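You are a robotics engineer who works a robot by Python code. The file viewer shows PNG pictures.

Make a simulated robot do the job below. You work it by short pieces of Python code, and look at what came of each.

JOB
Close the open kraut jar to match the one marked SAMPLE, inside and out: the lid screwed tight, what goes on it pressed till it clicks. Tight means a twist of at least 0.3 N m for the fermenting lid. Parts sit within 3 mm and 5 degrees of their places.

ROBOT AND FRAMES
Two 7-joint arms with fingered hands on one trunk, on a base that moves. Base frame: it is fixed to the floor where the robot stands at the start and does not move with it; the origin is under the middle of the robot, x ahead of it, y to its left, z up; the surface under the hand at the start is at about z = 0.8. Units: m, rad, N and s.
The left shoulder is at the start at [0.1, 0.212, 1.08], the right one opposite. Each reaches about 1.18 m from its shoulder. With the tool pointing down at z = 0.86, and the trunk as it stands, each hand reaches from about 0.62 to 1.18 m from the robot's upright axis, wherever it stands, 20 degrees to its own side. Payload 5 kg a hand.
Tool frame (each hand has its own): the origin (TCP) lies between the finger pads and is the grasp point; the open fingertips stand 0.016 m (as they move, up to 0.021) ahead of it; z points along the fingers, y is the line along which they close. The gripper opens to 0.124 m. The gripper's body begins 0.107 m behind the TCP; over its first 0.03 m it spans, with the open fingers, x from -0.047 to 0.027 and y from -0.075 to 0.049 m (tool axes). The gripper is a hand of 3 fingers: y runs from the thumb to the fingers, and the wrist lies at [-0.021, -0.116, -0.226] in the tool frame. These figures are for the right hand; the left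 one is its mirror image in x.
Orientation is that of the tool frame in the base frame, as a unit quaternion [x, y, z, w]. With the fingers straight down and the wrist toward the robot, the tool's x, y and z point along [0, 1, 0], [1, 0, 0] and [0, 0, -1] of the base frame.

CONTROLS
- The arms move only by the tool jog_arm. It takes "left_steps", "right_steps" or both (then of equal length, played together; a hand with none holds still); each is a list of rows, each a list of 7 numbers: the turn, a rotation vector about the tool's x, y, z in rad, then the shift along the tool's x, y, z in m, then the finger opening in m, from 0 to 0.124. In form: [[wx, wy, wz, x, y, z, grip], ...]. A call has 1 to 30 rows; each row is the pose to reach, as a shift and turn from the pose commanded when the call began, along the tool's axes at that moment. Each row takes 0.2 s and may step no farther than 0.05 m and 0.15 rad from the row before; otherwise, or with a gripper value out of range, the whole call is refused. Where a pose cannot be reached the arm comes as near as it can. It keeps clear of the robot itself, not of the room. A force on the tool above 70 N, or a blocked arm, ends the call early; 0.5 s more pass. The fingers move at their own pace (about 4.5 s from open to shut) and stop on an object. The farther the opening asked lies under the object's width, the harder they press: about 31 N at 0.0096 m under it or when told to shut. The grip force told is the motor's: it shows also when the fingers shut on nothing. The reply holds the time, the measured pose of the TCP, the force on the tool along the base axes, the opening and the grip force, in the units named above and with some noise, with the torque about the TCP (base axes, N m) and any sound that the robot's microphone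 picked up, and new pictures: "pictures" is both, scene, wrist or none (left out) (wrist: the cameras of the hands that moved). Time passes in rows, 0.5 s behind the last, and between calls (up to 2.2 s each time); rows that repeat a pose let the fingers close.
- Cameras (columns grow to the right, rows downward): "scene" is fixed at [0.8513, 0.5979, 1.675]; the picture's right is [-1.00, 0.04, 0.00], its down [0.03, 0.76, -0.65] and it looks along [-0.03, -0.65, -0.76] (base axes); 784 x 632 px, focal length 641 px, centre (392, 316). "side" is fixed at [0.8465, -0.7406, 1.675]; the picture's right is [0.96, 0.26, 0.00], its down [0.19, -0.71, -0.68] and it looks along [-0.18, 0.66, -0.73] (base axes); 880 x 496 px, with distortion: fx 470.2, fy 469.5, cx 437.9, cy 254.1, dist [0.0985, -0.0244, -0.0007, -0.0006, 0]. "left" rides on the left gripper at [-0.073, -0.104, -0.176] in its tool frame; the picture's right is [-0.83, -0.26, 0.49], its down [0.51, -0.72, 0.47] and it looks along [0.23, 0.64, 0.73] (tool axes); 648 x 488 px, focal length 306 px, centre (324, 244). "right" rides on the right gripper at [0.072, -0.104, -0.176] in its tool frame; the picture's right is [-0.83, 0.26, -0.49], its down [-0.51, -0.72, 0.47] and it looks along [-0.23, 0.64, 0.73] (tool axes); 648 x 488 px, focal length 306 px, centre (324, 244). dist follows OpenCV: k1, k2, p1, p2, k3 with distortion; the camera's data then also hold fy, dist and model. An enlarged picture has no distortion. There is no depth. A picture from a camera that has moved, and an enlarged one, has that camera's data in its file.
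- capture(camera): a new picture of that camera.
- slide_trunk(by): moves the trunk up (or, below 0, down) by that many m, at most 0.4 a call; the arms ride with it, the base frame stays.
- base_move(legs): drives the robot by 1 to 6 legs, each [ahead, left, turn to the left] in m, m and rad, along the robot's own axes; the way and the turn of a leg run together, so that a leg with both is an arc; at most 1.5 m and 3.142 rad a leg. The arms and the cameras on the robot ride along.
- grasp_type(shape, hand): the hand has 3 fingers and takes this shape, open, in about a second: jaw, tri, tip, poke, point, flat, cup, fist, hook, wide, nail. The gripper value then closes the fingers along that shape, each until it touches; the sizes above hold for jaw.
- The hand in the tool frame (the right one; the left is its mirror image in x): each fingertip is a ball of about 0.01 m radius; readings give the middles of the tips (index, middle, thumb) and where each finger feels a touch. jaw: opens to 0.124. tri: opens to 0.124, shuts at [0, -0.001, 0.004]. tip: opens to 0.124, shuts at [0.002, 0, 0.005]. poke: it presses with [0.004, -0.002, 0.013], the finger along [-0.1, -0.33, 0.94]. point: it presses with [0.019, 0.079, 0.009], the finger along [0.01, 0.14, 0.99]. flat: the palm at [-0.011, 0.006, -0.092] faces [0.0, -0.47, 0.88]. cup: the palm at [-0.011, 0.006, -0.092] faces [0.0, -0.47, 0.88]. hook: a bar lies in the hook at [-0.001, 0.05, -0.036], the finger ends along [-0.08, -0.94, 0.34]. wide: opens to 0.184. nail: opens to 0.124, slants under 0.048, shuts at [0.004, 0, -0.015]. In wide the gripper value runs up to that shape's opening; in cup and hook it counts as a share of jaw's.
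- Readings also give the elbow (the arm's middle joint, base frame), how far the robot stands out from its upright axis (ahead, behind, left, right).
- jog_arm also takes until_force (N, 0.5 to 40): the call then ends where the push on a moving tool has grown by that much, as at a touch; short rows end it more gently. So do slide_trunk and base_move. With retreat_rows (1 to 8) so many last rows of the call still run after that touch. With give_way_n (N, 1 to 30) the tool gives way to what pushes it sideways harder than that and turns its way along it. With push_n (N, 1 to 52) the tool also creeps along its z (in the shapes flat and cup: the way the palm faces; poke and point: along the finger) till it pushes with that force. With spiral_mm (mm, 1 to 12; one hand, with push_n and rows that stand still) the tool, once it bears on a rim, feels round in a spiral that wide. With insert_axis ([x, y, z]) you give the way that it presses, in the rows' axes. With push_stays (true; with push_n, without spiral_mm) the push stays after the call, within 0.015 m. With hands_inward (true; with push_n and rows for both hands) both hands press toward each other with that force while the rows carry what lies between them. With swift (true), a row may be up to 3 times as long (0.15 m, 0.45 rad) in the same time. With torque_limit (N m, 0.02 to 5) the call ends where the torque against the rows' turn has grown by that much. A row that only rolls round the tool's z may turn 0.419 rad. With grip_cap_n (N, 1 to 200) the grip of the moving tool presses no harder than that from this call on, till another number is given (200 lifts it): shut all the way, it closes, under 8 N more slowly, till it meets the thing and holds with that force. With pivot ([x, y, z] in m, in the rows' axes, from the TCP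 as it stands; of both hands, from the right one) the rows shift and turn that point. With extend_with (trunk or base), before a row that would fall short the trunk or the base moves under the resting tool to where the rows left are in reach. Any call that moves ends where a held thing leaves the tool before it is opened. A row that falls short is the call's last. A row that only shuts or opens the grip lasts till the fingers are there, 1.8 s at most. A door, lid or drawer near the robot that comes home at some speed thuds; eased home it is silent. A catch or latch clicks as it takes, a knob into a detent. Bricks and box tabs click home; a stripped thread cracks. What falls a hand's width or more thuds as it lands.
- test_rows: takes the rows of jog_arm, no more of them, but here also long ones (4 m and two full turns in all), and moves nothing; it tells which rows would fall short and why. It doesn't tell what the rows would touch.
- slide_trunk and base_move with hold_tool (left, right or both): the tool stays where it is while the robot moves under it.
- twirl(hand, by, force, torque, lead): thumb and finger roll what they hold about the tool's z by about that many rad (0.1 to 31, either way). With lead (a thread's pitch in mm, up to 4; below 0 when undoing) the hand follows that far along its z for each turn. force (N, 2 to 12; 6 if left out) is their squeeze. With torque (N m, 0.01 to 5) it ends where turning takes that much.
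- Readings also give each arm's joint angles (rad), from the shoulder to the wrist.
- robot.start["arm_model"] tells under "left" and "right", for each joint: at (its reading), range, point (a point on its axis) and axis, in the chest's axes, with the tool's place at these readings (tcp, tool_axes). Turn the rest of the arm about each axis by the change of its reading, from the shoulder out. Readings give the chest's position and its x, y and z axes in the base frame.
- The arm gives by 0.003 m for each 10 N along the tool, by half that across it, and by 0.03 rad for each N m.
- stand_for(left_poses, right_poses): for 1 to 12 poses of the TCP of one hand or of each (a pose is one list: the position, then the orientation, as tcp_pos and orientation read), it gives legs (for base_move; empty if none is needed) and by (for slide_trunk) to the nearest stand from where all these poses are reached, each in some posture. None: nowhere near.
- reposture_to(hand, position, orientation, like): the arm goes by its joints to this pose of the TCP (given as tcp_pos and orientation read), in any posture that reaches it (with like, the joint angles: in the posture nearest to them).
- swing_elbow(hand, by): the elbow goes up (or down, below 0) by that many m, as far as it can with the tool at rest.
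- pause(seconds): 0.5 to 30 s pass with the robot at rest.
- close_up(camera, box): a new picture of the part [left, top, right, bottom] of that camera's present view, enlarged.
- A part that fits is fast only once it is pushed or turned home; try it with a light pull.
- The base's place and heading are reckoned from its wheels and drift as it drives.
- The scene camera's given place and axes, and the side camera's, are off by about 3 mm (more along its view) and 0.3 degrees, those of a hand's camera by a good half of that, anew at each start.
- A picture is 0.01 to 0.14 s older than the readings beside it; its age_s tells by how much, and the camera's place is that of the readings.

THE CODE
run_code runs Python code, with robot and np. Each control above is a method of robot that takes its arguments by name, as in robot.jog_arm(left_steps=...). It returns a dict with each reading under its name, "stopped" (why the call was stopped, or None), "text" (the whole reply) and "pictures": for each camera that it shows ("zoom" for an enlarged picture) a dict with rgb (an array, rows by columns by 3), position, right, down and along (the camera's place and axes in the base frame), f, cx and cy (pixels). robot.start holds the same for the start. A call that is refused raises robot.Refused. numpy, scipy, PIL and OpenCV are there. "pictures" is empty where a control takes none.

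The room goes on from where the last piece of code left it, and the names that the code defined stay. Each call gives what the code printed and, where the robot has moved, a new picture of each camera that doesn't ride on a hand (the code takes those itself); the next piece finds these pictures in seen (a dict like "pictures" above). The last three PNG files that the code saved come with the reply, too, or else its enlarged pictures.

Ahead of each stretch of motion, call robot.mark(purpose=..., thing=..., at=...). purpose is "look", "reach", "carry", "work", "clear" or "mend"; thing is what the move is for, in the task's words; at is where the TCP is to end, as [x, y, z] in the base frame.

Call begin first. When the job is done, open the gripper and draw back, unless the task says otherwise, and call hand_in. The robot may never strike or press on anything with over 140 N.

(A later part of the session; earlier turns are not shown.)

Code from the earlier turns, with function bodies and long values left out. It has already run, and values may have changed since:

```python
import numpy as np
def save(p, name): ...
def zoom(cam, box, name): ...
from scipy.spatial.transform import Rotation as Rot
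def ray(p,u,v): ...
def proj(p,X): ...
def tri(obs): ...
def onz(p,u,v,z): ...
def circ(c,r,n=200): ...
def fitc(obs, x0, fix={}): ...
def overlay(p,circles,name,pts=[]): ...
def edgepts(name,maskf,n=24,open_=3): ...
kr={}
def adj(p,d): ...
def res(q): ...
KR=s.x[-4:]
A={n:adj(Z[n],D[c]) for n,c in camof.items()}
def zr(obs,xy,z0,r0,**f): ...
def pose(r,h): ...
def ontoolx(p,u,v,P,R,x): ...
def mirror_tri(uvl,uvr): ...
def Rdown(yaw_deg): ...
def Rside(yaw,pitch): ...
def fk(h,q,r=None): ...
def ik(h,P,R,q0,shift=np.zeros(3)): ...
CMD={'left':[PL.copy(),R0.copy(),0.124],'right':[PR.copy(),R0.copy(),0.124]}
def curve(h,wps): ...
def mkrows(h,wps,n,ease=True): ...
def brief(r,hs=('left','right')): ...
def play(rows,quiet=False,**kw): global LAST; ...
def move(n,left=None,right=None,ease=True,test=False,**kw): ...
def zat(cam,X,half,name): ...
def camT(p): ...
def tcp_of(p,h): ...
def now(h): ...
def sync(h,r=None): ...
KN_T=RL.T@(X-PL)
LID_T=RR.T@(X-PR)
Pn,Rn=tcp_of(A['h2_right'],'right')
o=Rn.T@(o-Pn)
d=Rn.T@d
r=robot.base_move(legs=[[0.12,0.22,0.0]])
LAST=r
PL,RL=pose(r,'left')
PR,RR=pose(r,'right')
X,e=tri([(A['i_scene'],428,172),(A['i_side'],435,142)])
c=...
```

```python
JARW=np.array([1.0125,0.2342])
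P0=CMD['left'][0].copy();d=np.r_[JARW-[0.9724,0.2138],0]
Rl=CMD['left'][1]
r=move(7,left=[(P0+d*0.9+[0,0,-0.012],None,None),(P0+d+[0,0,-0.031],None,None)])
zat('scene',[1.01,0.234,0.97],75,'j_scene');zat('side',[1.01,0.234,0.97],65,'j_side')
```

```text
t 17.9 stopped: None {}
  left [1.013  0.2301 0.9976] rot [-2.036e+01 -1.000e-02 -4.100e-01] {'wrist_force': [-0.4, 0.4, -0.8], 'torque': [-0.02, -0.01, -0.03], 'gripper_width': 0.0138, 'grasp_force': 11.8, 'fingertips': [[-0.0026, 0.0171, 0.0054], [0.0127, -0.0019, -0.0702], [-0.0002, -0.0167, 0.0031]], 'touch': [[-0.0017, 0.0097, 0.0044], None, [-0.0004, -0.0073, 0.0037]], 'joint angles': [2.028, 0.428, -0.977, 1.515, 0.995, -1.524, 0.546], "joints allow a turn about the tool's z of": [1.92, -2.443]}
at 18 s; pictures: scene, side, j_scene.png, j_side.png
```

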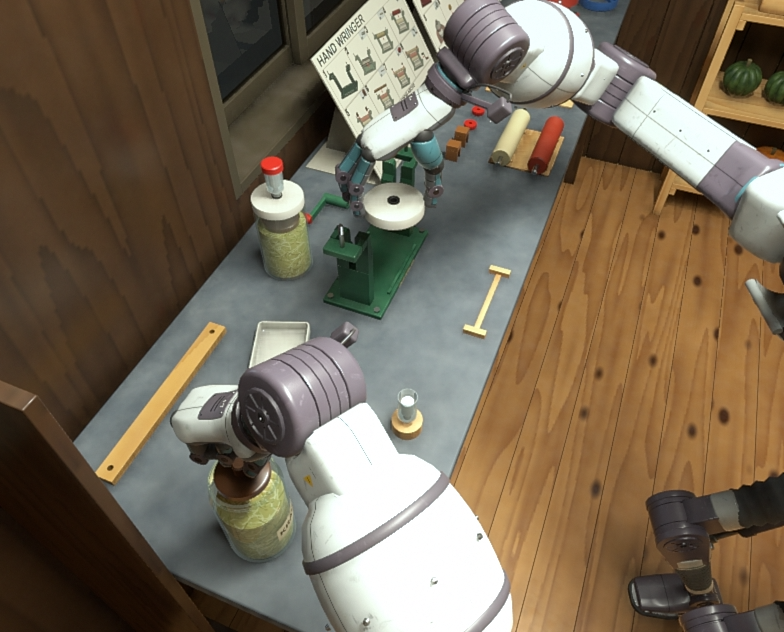

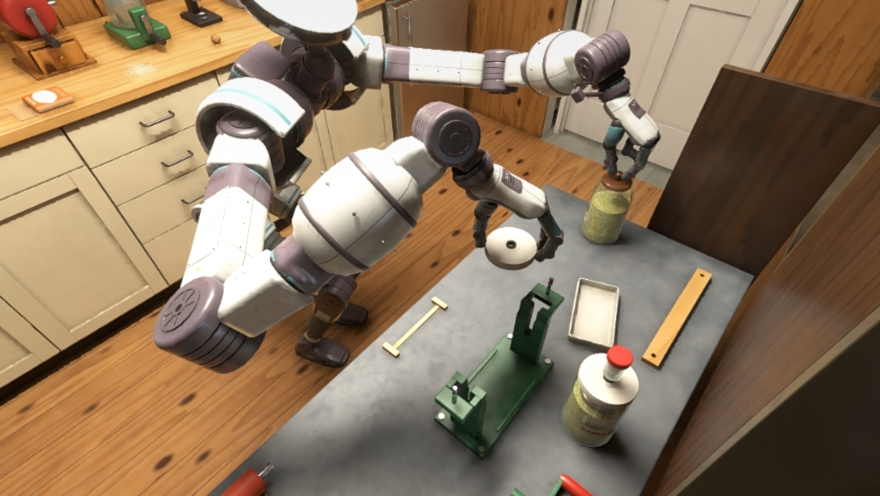

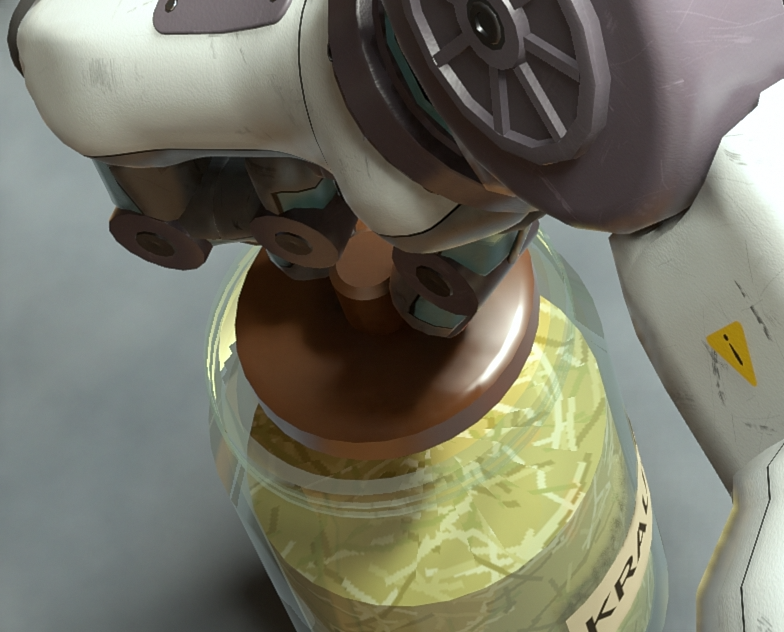

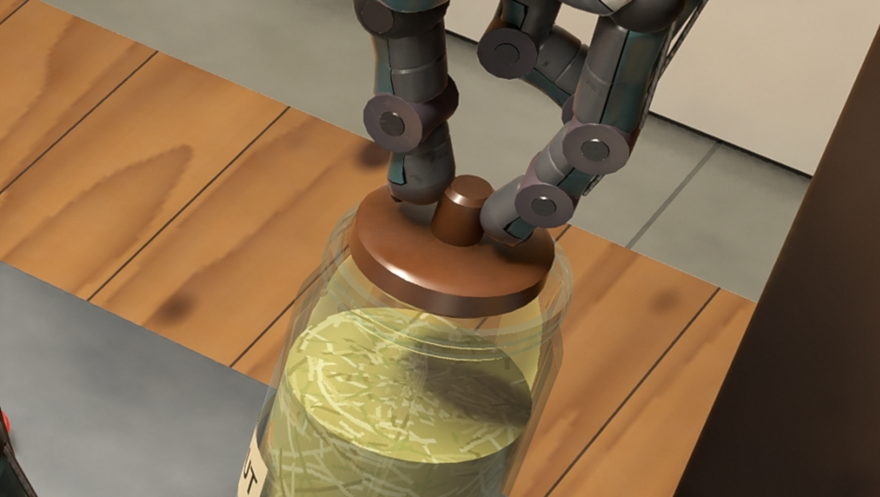

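```python
X,e=tri([(A['j_scene'],365,257),(A['j_side'],469,188)]);print('knob',X,e)
c=fitc([(A['j_scene'],[(235,325),(370,441),(533,290),(280,410)]),(A['j_side'],[(355,222),(555,255),(480,297),(400,275)])],[1.01,0.234,.976,.034]);print('disc',c)
cor=JARW-c[0][:2];print(cor)
if np.linalg.norm(cor)<0.003:
    P0=CMD['left'][0].copy()+np.r_[cor,0]
    r=move(13,left=[(P0+[0,0,-0.01],None,None),([P0[0],P0[1],0.9445],None,None)],ease=False,until_force=2.0)
    zat('scene',[1.01,0.234,0.94],75,'j_scene');zat('side',[1.01,0.234,0.95],65,'j_side')
```

```text
knob [1.0111 0.2336 0.9973] [0.0002, 0.0002]
disc (array([1.011 , 0.2334, 0.9772, 0.0337]), 0.63)
[0.0015 0.0008]
t 21.1 stopped: stopped in row 13 (left hand): the force on the tool changed by as much as was asked; the commanded pose now lies on the row's line, as far along as the tool got {}
  left [1.0139 0.23   0.9509] rot [-2.036e+01 -1.000e-02 -4.100e-01] {'wrist_force': [-0.1, 0.3, -0.5], 'torque': [0.01, -0.02, 0.02], 'gripper_width': 0.0138, 'grasp_force': 11.7, 'fingertips': [[-0.0026, 0.0171, 0.0054], [0.0127, -0.0019, -0.0702], [-0.0005, -0.0146, 0.0029]], 'touch': [[-0.0012, 0.0104, 0.0049], None, [0.0001, -0.0072, 0.0045]], 'joint angles': [1.969, 0.443, -1.0, 1.538, 0.96, -1.471, 0.557], "joints allow a turn about the tool's z of": [2.094, -2.618]}
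at 21 s; pictures: scene, side, j_scene.png, j_side.png
```

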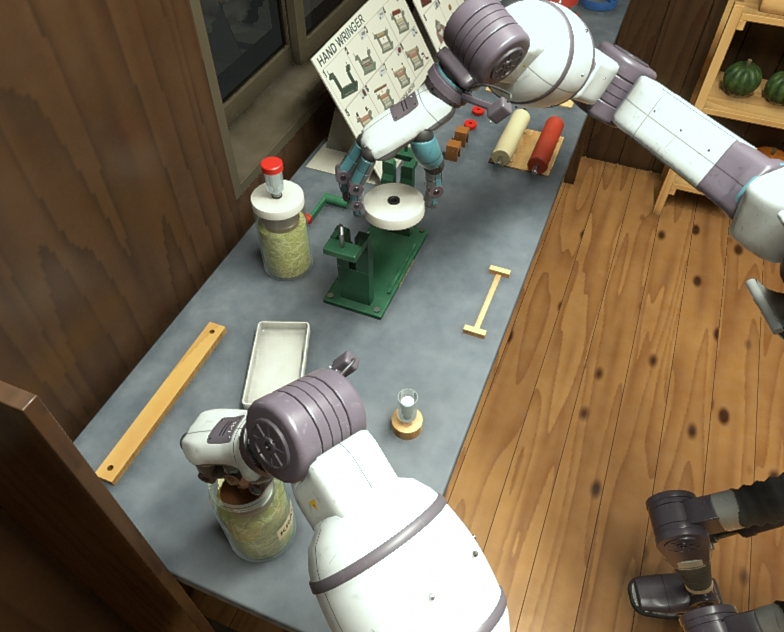

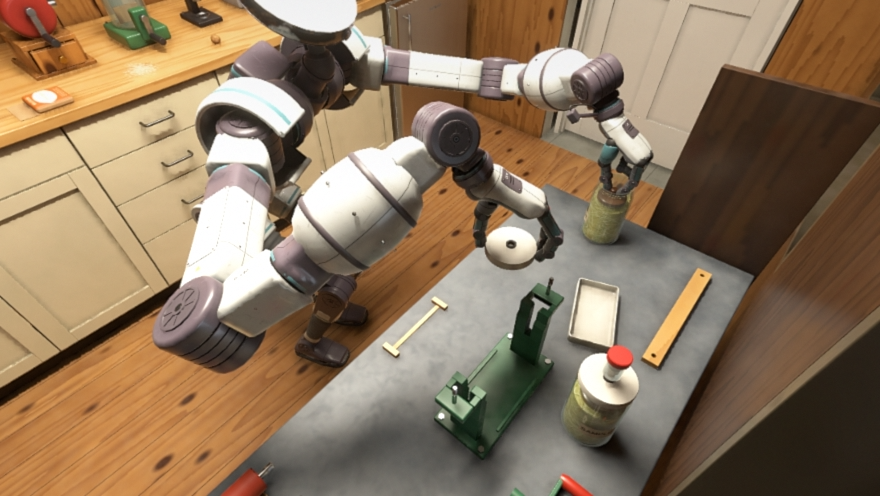

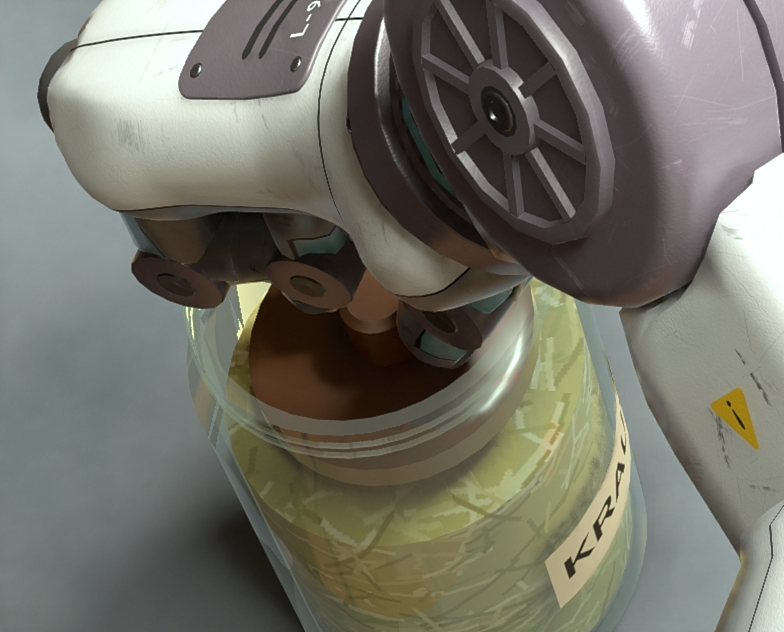

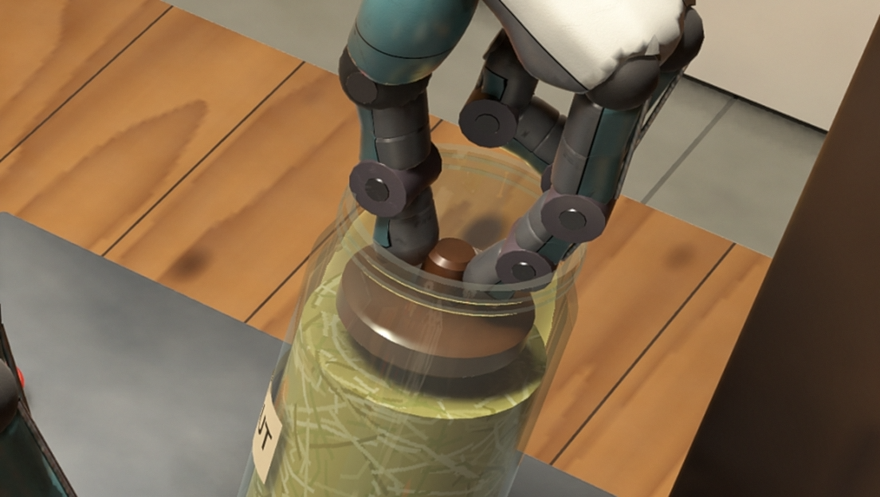

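```python
X,e=tri([(A['j_scene'],372,293),(A['j_side'],452,250)]);print('knob',X,e)
overlay(A['j_scene'],[[*JARW,.9625,.0425],[*JARW,.9095,.0435],[*JARW,.9305,.0337]],'o1.png',[[*JARW,.9505]]);overlay(A['j_side'],[[*JARW,.9625,.0425],[*JARW,.9095,.0435],[*JARW,.9305,.0337]],'o2.png',[[*JARW,.9505]])
```

```text
knob [1.0126 0.2335 0.9508] [0.0003, 0.0003]
at 21 s; pictures: o1.png, o2.png
```

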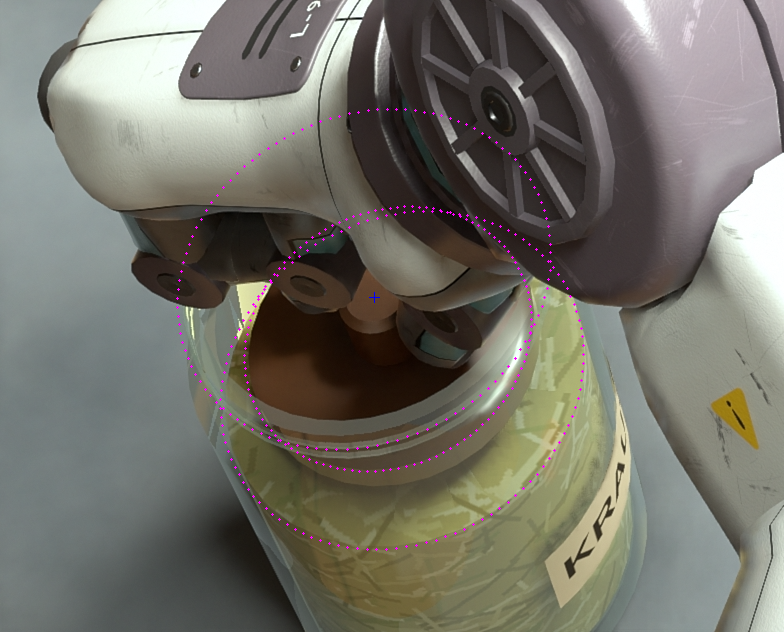

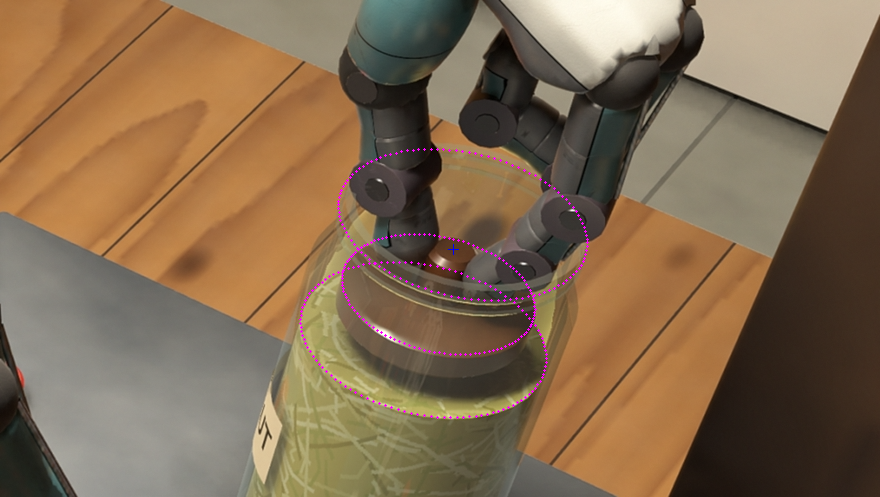

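```python
robot.mark(purpose='clear',thing='the weight',at=[1.014,0.23,1.0])
r=play({'left':[[0,0,0,0,0,0,0.016],[0,0,0,0,0,0,0.021]]})
zat('scene',[1.01,0.234,0.94],75,'j_scene');zat('side',[1.01,0.234,0.95],65,'j_side')
```

```text
t 22.6 stopped: None {}
  left [1.0129 0.2287 0.9536] rot [-20.36   0.22  -0.29] {'wrist_force': [-1.2, 0.9, 4.7], 'mean force': [-0.29, 0.06, 1.57], 'torque': [0.06, 0.18, -0.08], 'gripper_width': 0.0221, 'grasp_force': 0.1, 'fingertips': [[-0.0036, 0.0182, 0.0042], [0.0127, -0.0019, -0.0702], [0.0002, -0.0171, 0.0022]], 'touch': [[-0.004, 0.0405, -0.0116], None, [0.0001, -0.0365, -0.0111]], 'joint angles': [1.972, 0.442, -1.0, 1.534, 0.963, -1.477, 0.555], "joints allow a turn about the tool's z of": [2.094, -2.618]}
at 23 s; pictures: scene, side, j_scene.png, j_side.png
```

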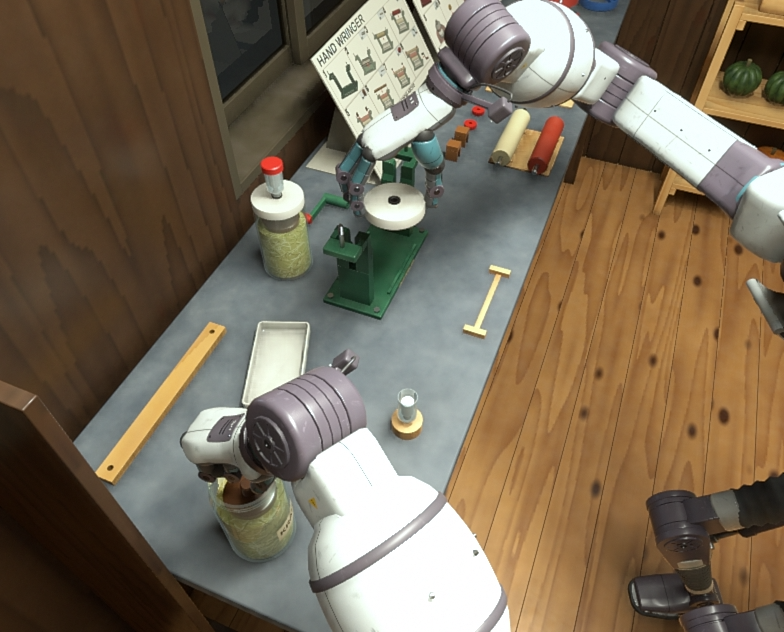

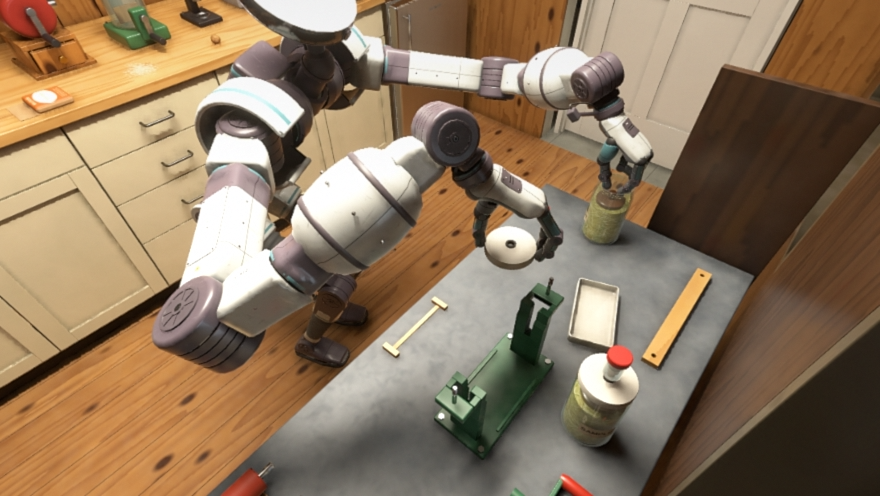

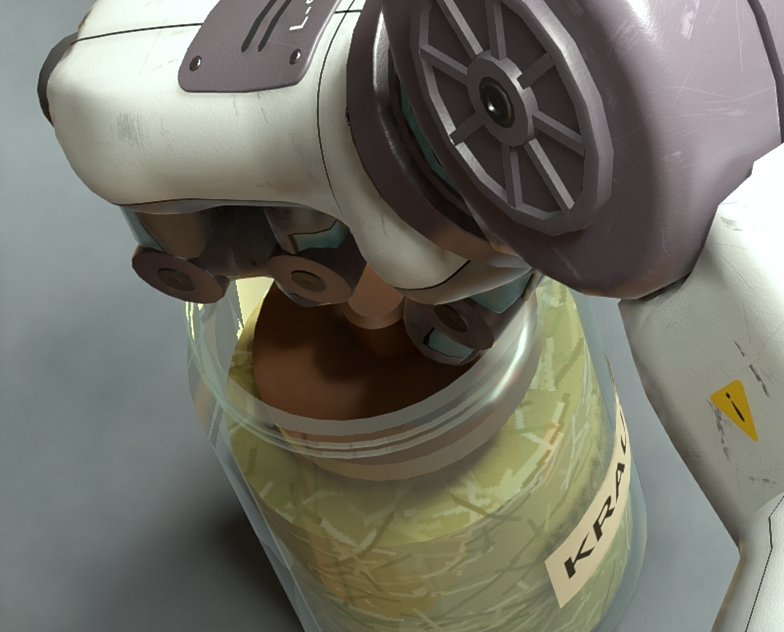

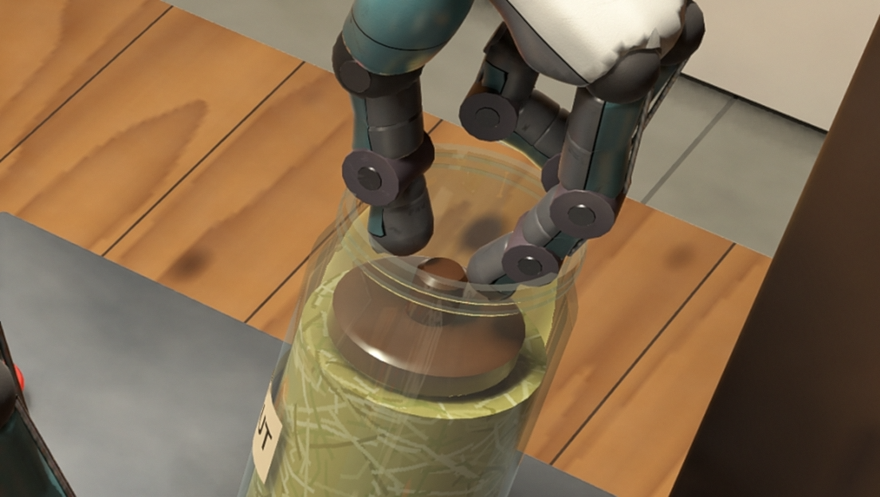

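```python
zat('scene',[1.01,0.234,0.92],60,'j_scene');zat('side',[1.01,0.234,0.93],50,'j_side');zat('left',[1.01,0.23,0.92],110,'j_left')
```

```text
at 23 s; pictures: j_scene.png, j_side.png, j_left.png
```

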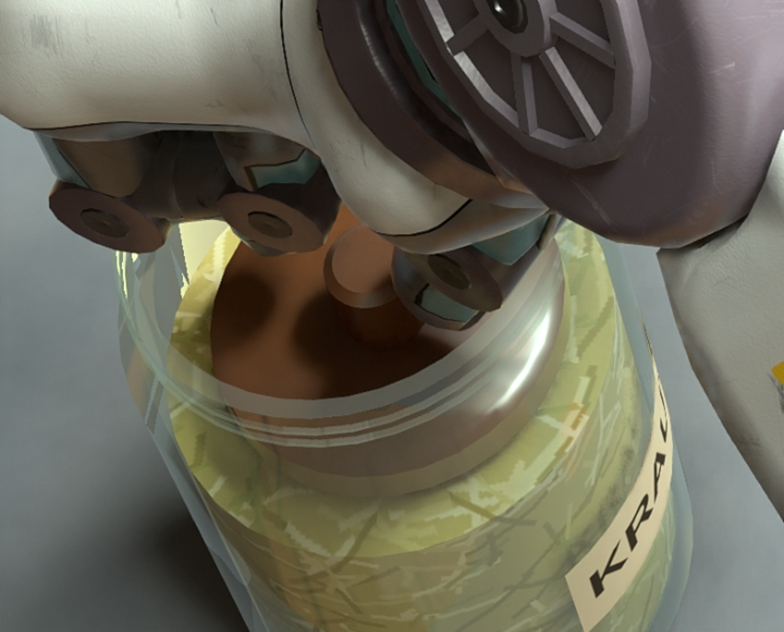

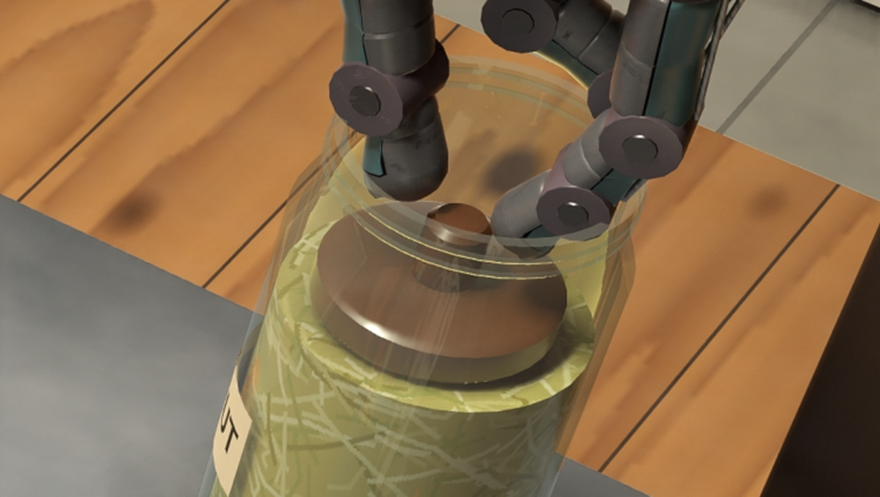

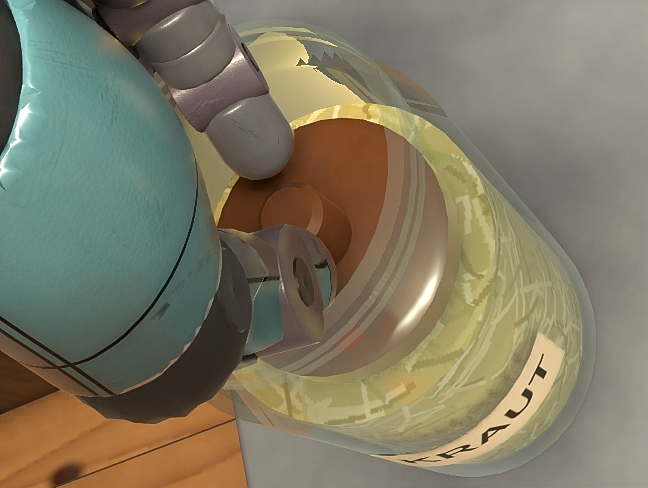

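```python
print('knob',tri([(A['j_scene'],364,260),(A['j_side'],460,219)]))
ks=[(170,350),(365,557),(615,320),(210,480),(500,515)];ds=[(210,350),(365,477),(560,290),(260,438)]
kd=[(278,272),(490,412),(594,342),(350,368)];dd=[(317,258),(567,298),(470,358),(380,333)]
kl=[(355,104),(494,250),(330,424),(217,225),(440,375)];dl=[(340,118),(447,240),(320,375),(410,332)]
print('kraut',fitc([(A['j_scene'],ks),(A['j_side'],kd)],KR));print('disc',fitc([(A['j_scene'],ds),(A['j_side'],dd)],[*JARW,.92,.0337]))
for n,k_,d_ in [('j_scene',ks,ds),('j_side',kd,dd),('j_left',kl,dl)]:
    a=fitc([(A[n],k_)],KR,{2:.9095});b=fitc([(A[n],d_)],KR,{2:.9195});print(n,a,b,(b[0]-a[0])[:2])
```

```text
knob (array([1.0116, 0.2331, 0.9419]), [0.0002, 0.0002])
kraut (array([1.0122, 0.2342, 0.9104, 0.0429]), 1.52)
disc (array([1.0114, 0.2326, 0.9216, 0.0336]), 0.55)
j_scene (array([1.0112, 0.2341, 0.9095, 0.0427]), 0.51) (array([1.0113, 0.2323, 0.9195, 0.0333]), 0.32) [ 1.0e-04 -1.8e-03]
j_side (array([1.0138, 0.2359, 0.9095, 0.0434]), 1.58) (array([1.0123, 0.2355, 0.9195, 0.0339]), 0.44) [-0.0015 -0.0004]
j_left (array([1.0111, 0.2292, 0.9095, 0.0423]), 0.58) (array([1.0117, 0.2292, 0.9195, 0.0339]), 0.12) [0.0006 0.    ]
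at 23 s; pictures: none, as the robot has not moved
```

```python
JARR=np.array([1.0125,0.2295])
RH=Rside(-45,18);PH=np.r_[JARR,0.857];PRE=PH-RH[:,2]*0.09
CMD['left'][0]=np.array([1.0139,0.23,0.9515])
P0,Rc,_=CMD['left']
def slerp(Ra,Rb,t): return Ra@Rot.from_rotvec(Rot.from_matrix(Ra.T@Rb).as_rotvec()*t).as_matrix()
lw=[(P0+[0,0,0.03],None,0.022),([0.985,0.262,1.012],slerp(Rc,RH,0.12),0.06),([0.925,0.315,0.965],slerp(Rc,RH,0.62),0.124),(PRE,RH,0.124)]
t=move(22,left=lw,test=True)
rows=mkrows('left',lw,22);q=np.array(LAST['left_joint angles']);LAST_=LAST
for row in rows:
    P=P0+Rc@row[3:6];R=Rc@Rot.from_rotvec(row[:3]).as_matrix();g=row[6]/2+0.01
    tips=np.array([[0,g,0.005],[0,-g,0.003],[0,g*0.6+0.022,-0.045],[0.012,0.03,-0.033],[0,-g*0.5-0.03,-0.06]])@R.T+P
    dr=np.linalg.norm(tips[:,:2]-JARR,axis=1)-0.048;dz=tips[:,2]-0.965
    q,e=ik('left',P,R,q);J=fk('left',q)[2]
    print(P.round(3),'clear',(np.hypot(np.maximum(dr,0),np.maximum(dz,0)).min()-0.012).round(3),J[3].round(2),J[5].round(2),round(e,3))
```

```text
left max step 0.128 0.019
every row is in reach
left fingertips at the last pose, as now bent (base frame): [[0.968, 0.299, 0.887], [0.9, 0.339, 0.896], [0.941, 0.275, 0.884]]
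[1.014 0.23  0.959] clear -0.012 [0.66 0.6  1.  ] [0.91 0.29 1.18] 0.0
[1.014 0.23  0.971] clear -0.011 [0.66 0.6  1.  ] [0.91 0.29 1.2 ] 0.0
[1.014 0.23  0.983] clear 0.001 [0.66 0.6  1.01] [0.91 0.29 1.21] 0.0
[1.01  0.235 0.994] clear 0.012 [0.66 0.61 1.01] [0.91 0.3  1.22] 0.0
[0.999 0.247 1.005] clear 0.024 [0.65 0.62 1.01] [0.89 0.32 1.22] 0.0
[0.987 0.26  1.012] clear 0.033 [0.64 0.64 1.  ] [0.87 0.34 1.22] 0.0
[0.977 0.27  1.011] clear 0.034 [0.63 0.66 0.98] [0.85 0.36 1.22] 0.0
[0.966 0.279 1.008] clear 0.033 [0.61 0.68 0.97] [0.83 0.38 1.2 ] 0.0
[0.955 0.29  1.003] clear 0.031 [0.59 0.7  0.95] [0.81 0.39 1.19] 0.0
[0.944 0.299 0.995] clear 0.032 [0.57 0.71 0.93] [0.79 0.41 1.16] 0.0
[0.935 0.307 0.987] clear 0.036 [0.55 0.73 0.91] [0.77 0.42 1.14] 0.0
[0.928 0.312 0.977] clear 0.043 [0.53 0.73 0.88] [0.75 0.43 1.12] 0.0
[0.925 0.315 0.967] clear 0.049 [0.51 0.73 0.86] [0.74 0.43 1.09] 0.0
[0.925 0.315 0.957] clear 0.053 [0.5  0.73 0.84] [0.73 0.43 1.07] 0.0
[0.927 0.313 0.946] clear 0.056 [0.49 0.72 0.81] [0.72 0.42 1.04] 0.0
[0.93  0.31  0.934] clear 0.058 [0.48 0.71 0.79] [0.71 0.41 1.02] 0.0
[0.934 0.307 0.923] clear 0.057 [0.47 0.69 0.77] [0.71 0.4  1.  ] 0.0
[0.938 0.303 0.912] clear 0.056 [0.46 0.67 0.75] [0.71 0.39 0.98] 0.0
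[0.942 0.299 0.902] clear 0.054 [0.45 0.66 0.73] [0.71 0.38 0.96] 0.0
[0.946 0.295 0.894] clear 0.052 [0.45 0.64 0.72] [0.71 0.38 0.95] 0.0
[0.95  0.292 0.888] clear 0.05 [0.44 0.63 0.71] [0.71 0.37 0.94] 0.0
[0.952 0.29  0.885] clear 0.048 [0.44 0.63 0.7 ] [0.71 0.36 0.93] 0.0
at 23 s; pictures: scene, side
```

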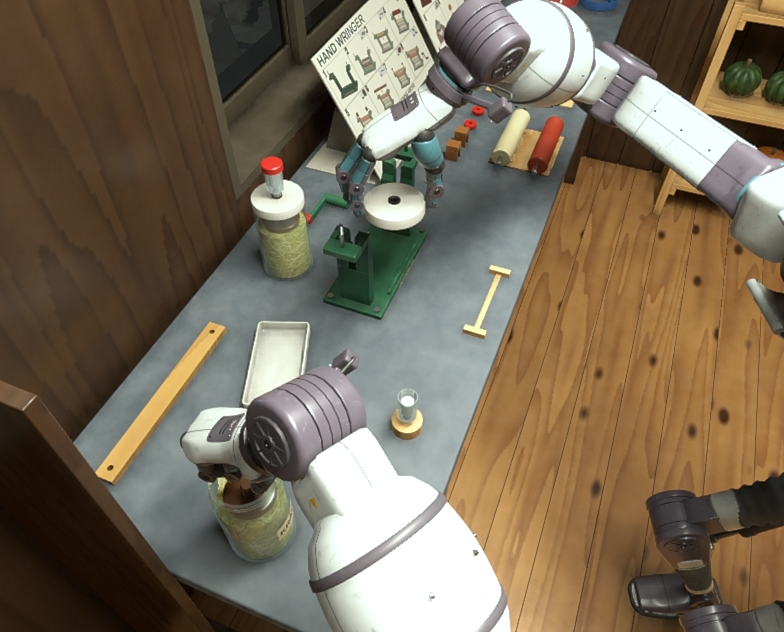

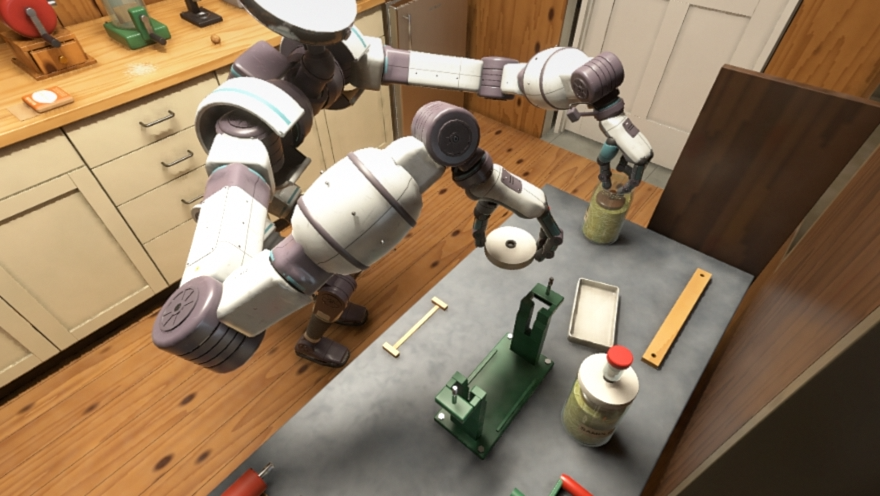

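```python
robot.mark(purpose='reach',thing='the kraut jar, to hold it',at=PH.tolist())
r=move(22,left=lw)
r=robot.grasp_type(shape='jaw',hand='left');LAST=r;brief(r)
p=robot.capture(camera='left')['pictures']['left'];A['k_left']=p
overlay(p,[[*JARR,.9095,.043],[*JARR,.9635,.0425],[*JARR,.81,.047]],'o1.png',[[*JARR,.942]])
```

```text
t 27.6 stopped: None {}
  left [0.9519 0.2892 0.8856] rot [ 17.09 -42.29 -65.28] {'wrist_force': [0.8, 0.1, 1.0], 'torque': [0.0, 0.05, 0.0], 'gripper_width': 0.1122, 'grasp_force': 0.1, 'fingertips': [[-0.0003, 0.0709, 0.0038], [0.0136, -0.0039, -0.0562], [-0.0002, -0.0738, 0.0023]], 'joint angles': [1.112, 0.496, -0.541, 2.108, -0.035, -1.094, 2.068], "joints allow a turn about the tool's z of": [5.76, -1.745]}
t 28.5 stopped: None {}
  left [0.9517 0.2893 0.8855] rot [ 17.36 -42.31 -65.1 ] {'wrist_force': [-1.0, -0.5, 0.4], 'torque': [-0.01, -0.02, 0.01], 'gripper_width': 0.113, 'grasp_force': 0.0, 'fingertips': [[-0.0079, 0.0706, 0.0041], [0.0154, 0.0642, 0.0041], [-0.0002, -0.0738, 0.0023]], 'joint angles': [1.11, 0.496, -0.541, 2.108, -0.035, -1.094, 2.068]}
  right [ 0.8122 -0.1439  1.0735] rot [ 4.46 -0.16  0.01] {'wrist_force': [0.1, -0.3, -0.2], 'torque': [-0.02, -0.01, -0.03], 'gripper_width': 0.0862, 'grasp_force': 12.5, 'fingertips': [[0.0093, 0.0527, 0.0056], [-0.0139, 0.053, 0.0051], [-0.0002, -0.0514, 0.0031]], 'touch': [[0.0085, 0.0461, 0.0048], [-0.0125, 0.045, 0.0046], [0.0012, -0.0432, 0.0036]], 'joint angles': [2.11, 1.222, -0.946, 2.014, -1.785, 1.562, -2.491]}
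at 29 s; pictures: scene, side, o1.png
```

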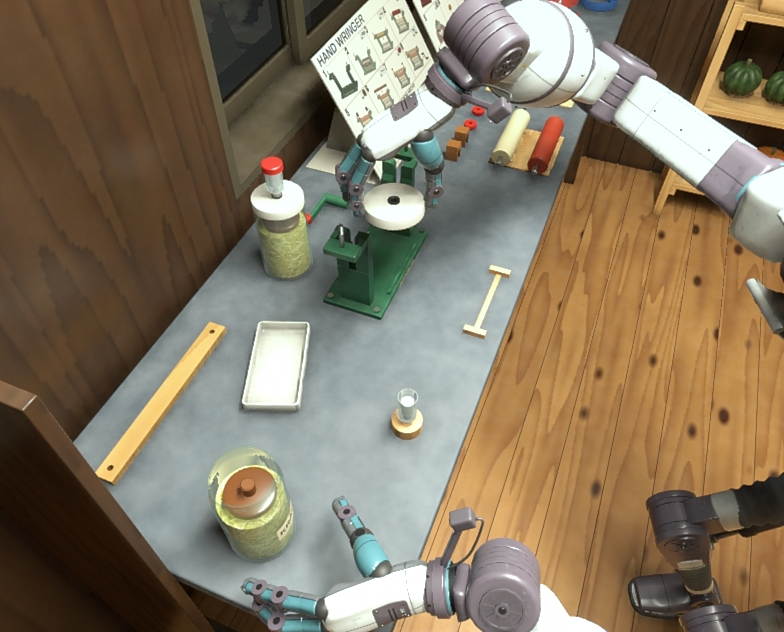

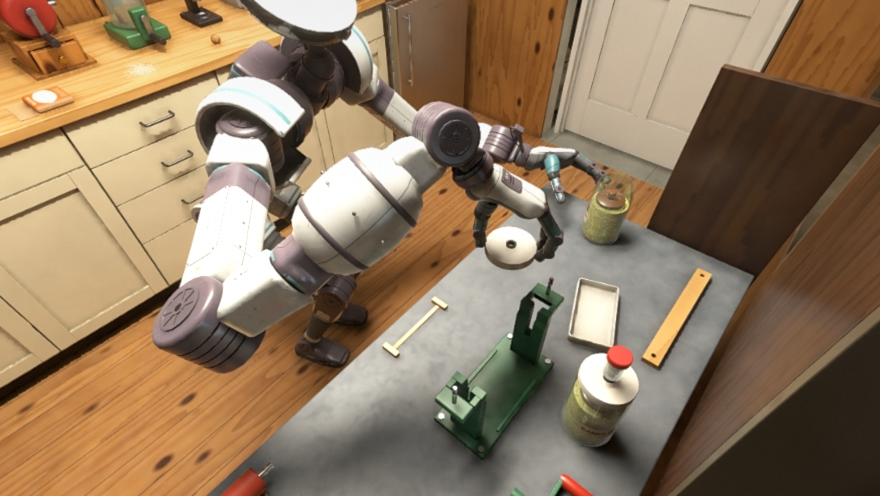

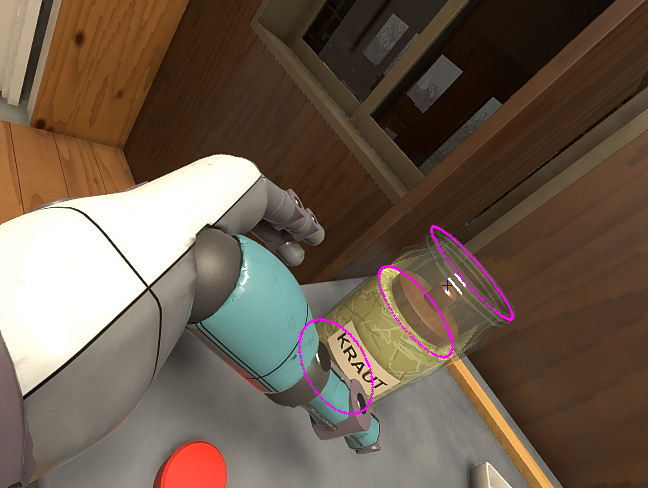

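```python
zat('scene',[1.012,0.234,0.92],60,'k_scene');zat('left',[*JARR,0.935],100,'k2_left');zat('left',[.861,.28,.81],70,'kcap_left')
```

```text
at 31 s; pictures: k_scene.png, k2_left.png, kcap_left.png
```

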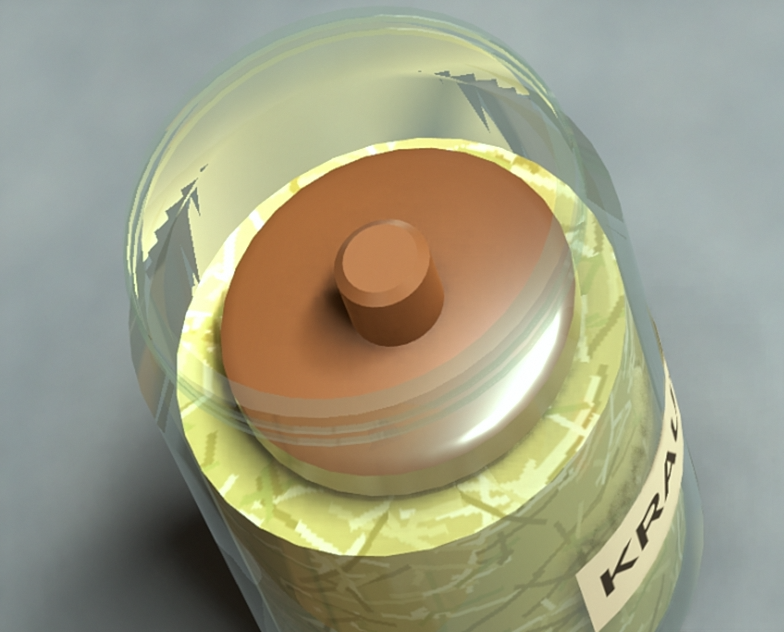

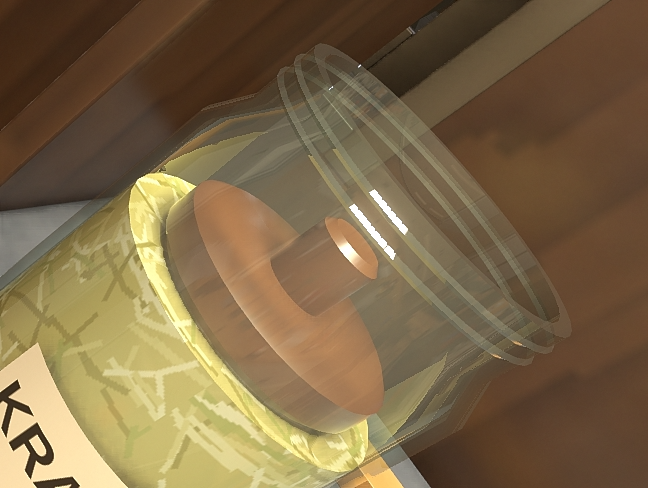

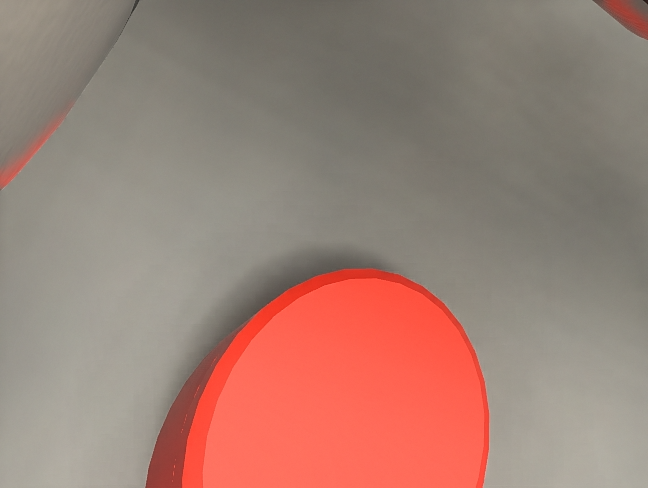

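```python
ks=[(177,360),(370,556),(627,310),(435,138),(230,500),(520,503),(570,185),(270,202)];ds=[(222,345),(380,476),(574,275),(420,148),(280,446),(525,176)]
a=fitc([(A['k_scene'],ks)],KR,{2:.9095});b=fitc([(A['k_scene'],ds)],KR,{2:.9215});print(a,b,(b[0]-a[0])[:2])
print('cap',fitc([(A['kcap_left'],[(182,480),(200,390),(260,310),(360,268),(450,310),(489,410),(483,485)])],[.861,.28,.812,.018],{3:.018}))
sync('left');sync('right');CMD['right'][2]=0.07
Y0=34;RS=Rdown(Y0);LID_T=np.array([-0.0015,0,-0.0028])
PS=np.r_[(np.r_[JARR,0]-RS@LID_T)[:2],0.995]
lw=[(PH,RH,0.124)]
rw=[([0.90,0.04,1.075],Rdown(20),None),([0.995,0.20,1.03],Rdown(32),None),(PS,RS,None)]
rl=np.r_[mkrows('left',lw,9),np.tile(mkrows('left',[(PH,RH,0.07)],1),(7,1))];rr=mkrows('right',rw,16)
print(robot.test_rows(left_steps=rl.tolist(),right_steps=rr.tolist())['text'],np.linalg.norm(np.diff(rr[:,3:6],axis=0),axis=1).max())
```

```text
(array([1.0114, 0.2339, 0.9095, 0.043 ]), 0.41) (array([1.0103, 0.2328, 0.9215, 0.0337]), 0.32) [-0.0011 -0.0011]
cap (array([0.8605, 0.2775, 0.8125, 0.018 ]), 0.1)
every row is in reach
left fingertips at the last pose, as now bent (base frame): [[1.067, 0.276, 0.864], [1.063, 0.281, 0.84], [0.962, 0.177, 0.856]]
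right fingertips at the last pose, as now bent (base frame): [[1.05, 0.268, 0.99], [1.063, 0.248, 0.99], [0.968, 0.202, 0.991]] 0.041385427231882654
at 33 s; pictures: scene, side
```

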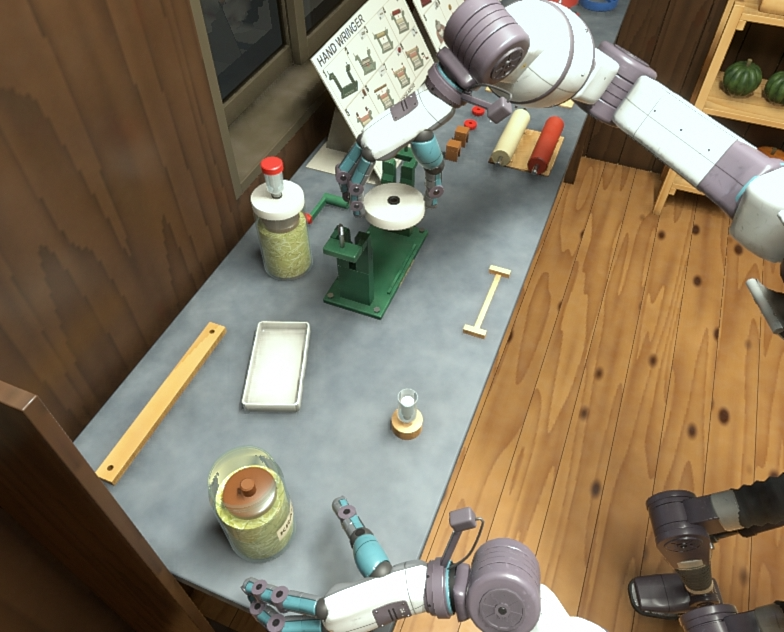

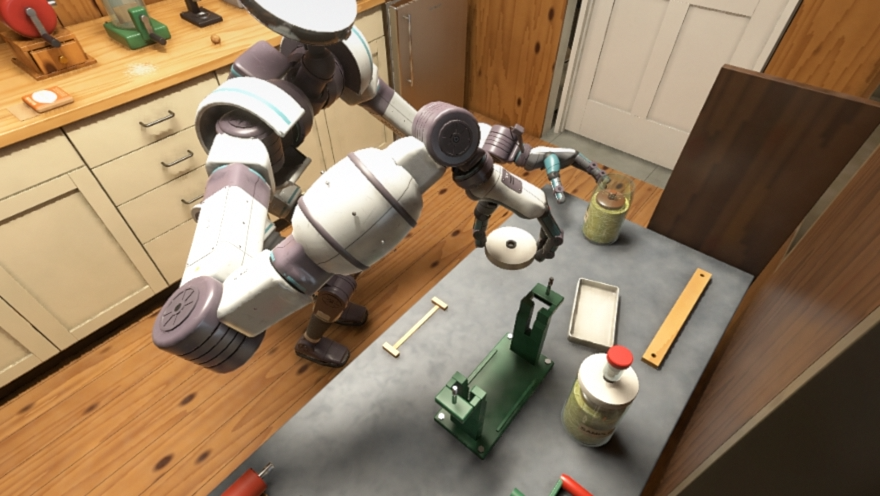

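```python
JARR=np.array([1.012,0.229]);PH=np.r_[JARR,0.857];PS=np.r_[(np.r_[JARR,0]-RS@LID_T)[:2],0.992]
rw=[([0.90,0.04,1.075],Rdown(20),None),([0.995,0.20,1.03],Rdown(32),None),(PS,RS,None)]
lw=[(PH-RH[:,2]*0.012,RH,0.124),(PH,RH,0.114)]
robot.mark(purpose='carry',thing='the fermenting lid, onto the kraut jar, which the left hand takes hold of',at=[float(PS[0]),float(PS[1]),0.972])
r=move(16,left=lw,right=rw)
r=play({'left':[[0,0,0,0,0,0,0.08]]},grip_cap_n=25)
zat('scene',[1.012,0.234,0.94],90,'m_scene');zat('side',[1.012,0.234,0.93],75,'m_side');zat('left',[*JARR,0.95],130,'m_left')
```

```text
t 37.1 stopped: None {}
  left [1.0121 0.2303 0.8552] rot [ 17.1  -42.22 -65.36] {'wrist_force': [0.4, -0.4, -0.4], 'torque': [0.02, 0.01, -0.03], 'gripper_width': 0.1149, 'grasp_force': 0.1, 'fingertips': [[-0.0082, 0.0653, 0.0044], [0.0148, 0.0671, 0.0055], [0.0005, -0.0643, 0.0048]], 'joint angles': [1.183, 0.354, -0.611, 1.902, -0.129, -1.021, 2.073], "joints allow a turn about the tool's z of": [5.76, -2.094]}
  right [1.0101 0.2303 0.9923] rot [34.05 -0.11  0.2 ] {'wrist_force': [0.2, 0.8, -0.5], 'torque': [-0.01, 0.0, -0.01], 'gripper_width': 0.0871, 'grasp_force': 12.1, 'fingertips': [[0.0083, 0.0536, 0.005], [-0.0151, 0.0526, 0.0038], [-0.0002, -0.0514, 0.0031]], 'touch': [[0.0073, 0.0463, 0.0058], [-0.0129, 0.0447, 0.0041], [0.0013, -0.0438, 0.004]], 'joint angles': [2.115, 0.442, -1.129, 1.461, -1.937, 1.351, -2.779], "joints allow a turn about the tool's z of": [2.618, -0.175]}
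t 38.6 stopped: None {}
  left [1.0125 0.2307 0.8554] rot [ 17.26 -42.44 -65.12] {'wrist_force': [3.1, 1.6, -0.5], 'mean force': [1.21, 0.68, -0.03], 'torque': [0.01, -0.01, -0.02], 'gripper_width': 0.0907, 'grasp_force': 25.2, 'fingertips': [[-0.0083, 0.0535, 0.0048], [0.0162, 0.054, 0.0052], [0.0, -0.053, 0.0041]], 'touch': [[-0.0081, 0.0464, 0.0027], [0.0154, 0.0474, 0.0057], [-0.0007, -0.0454, 0.0017]], 'joint angles': [1.185, 0.354, -0.609, 1.902, -0.129, -1.021, 2.073], "joints allow a turn about the tool's z of": [5.76, -2.094]}
at 39 s; pictures: scene, side, m_scene.png, m_side.png, m_left.png
```

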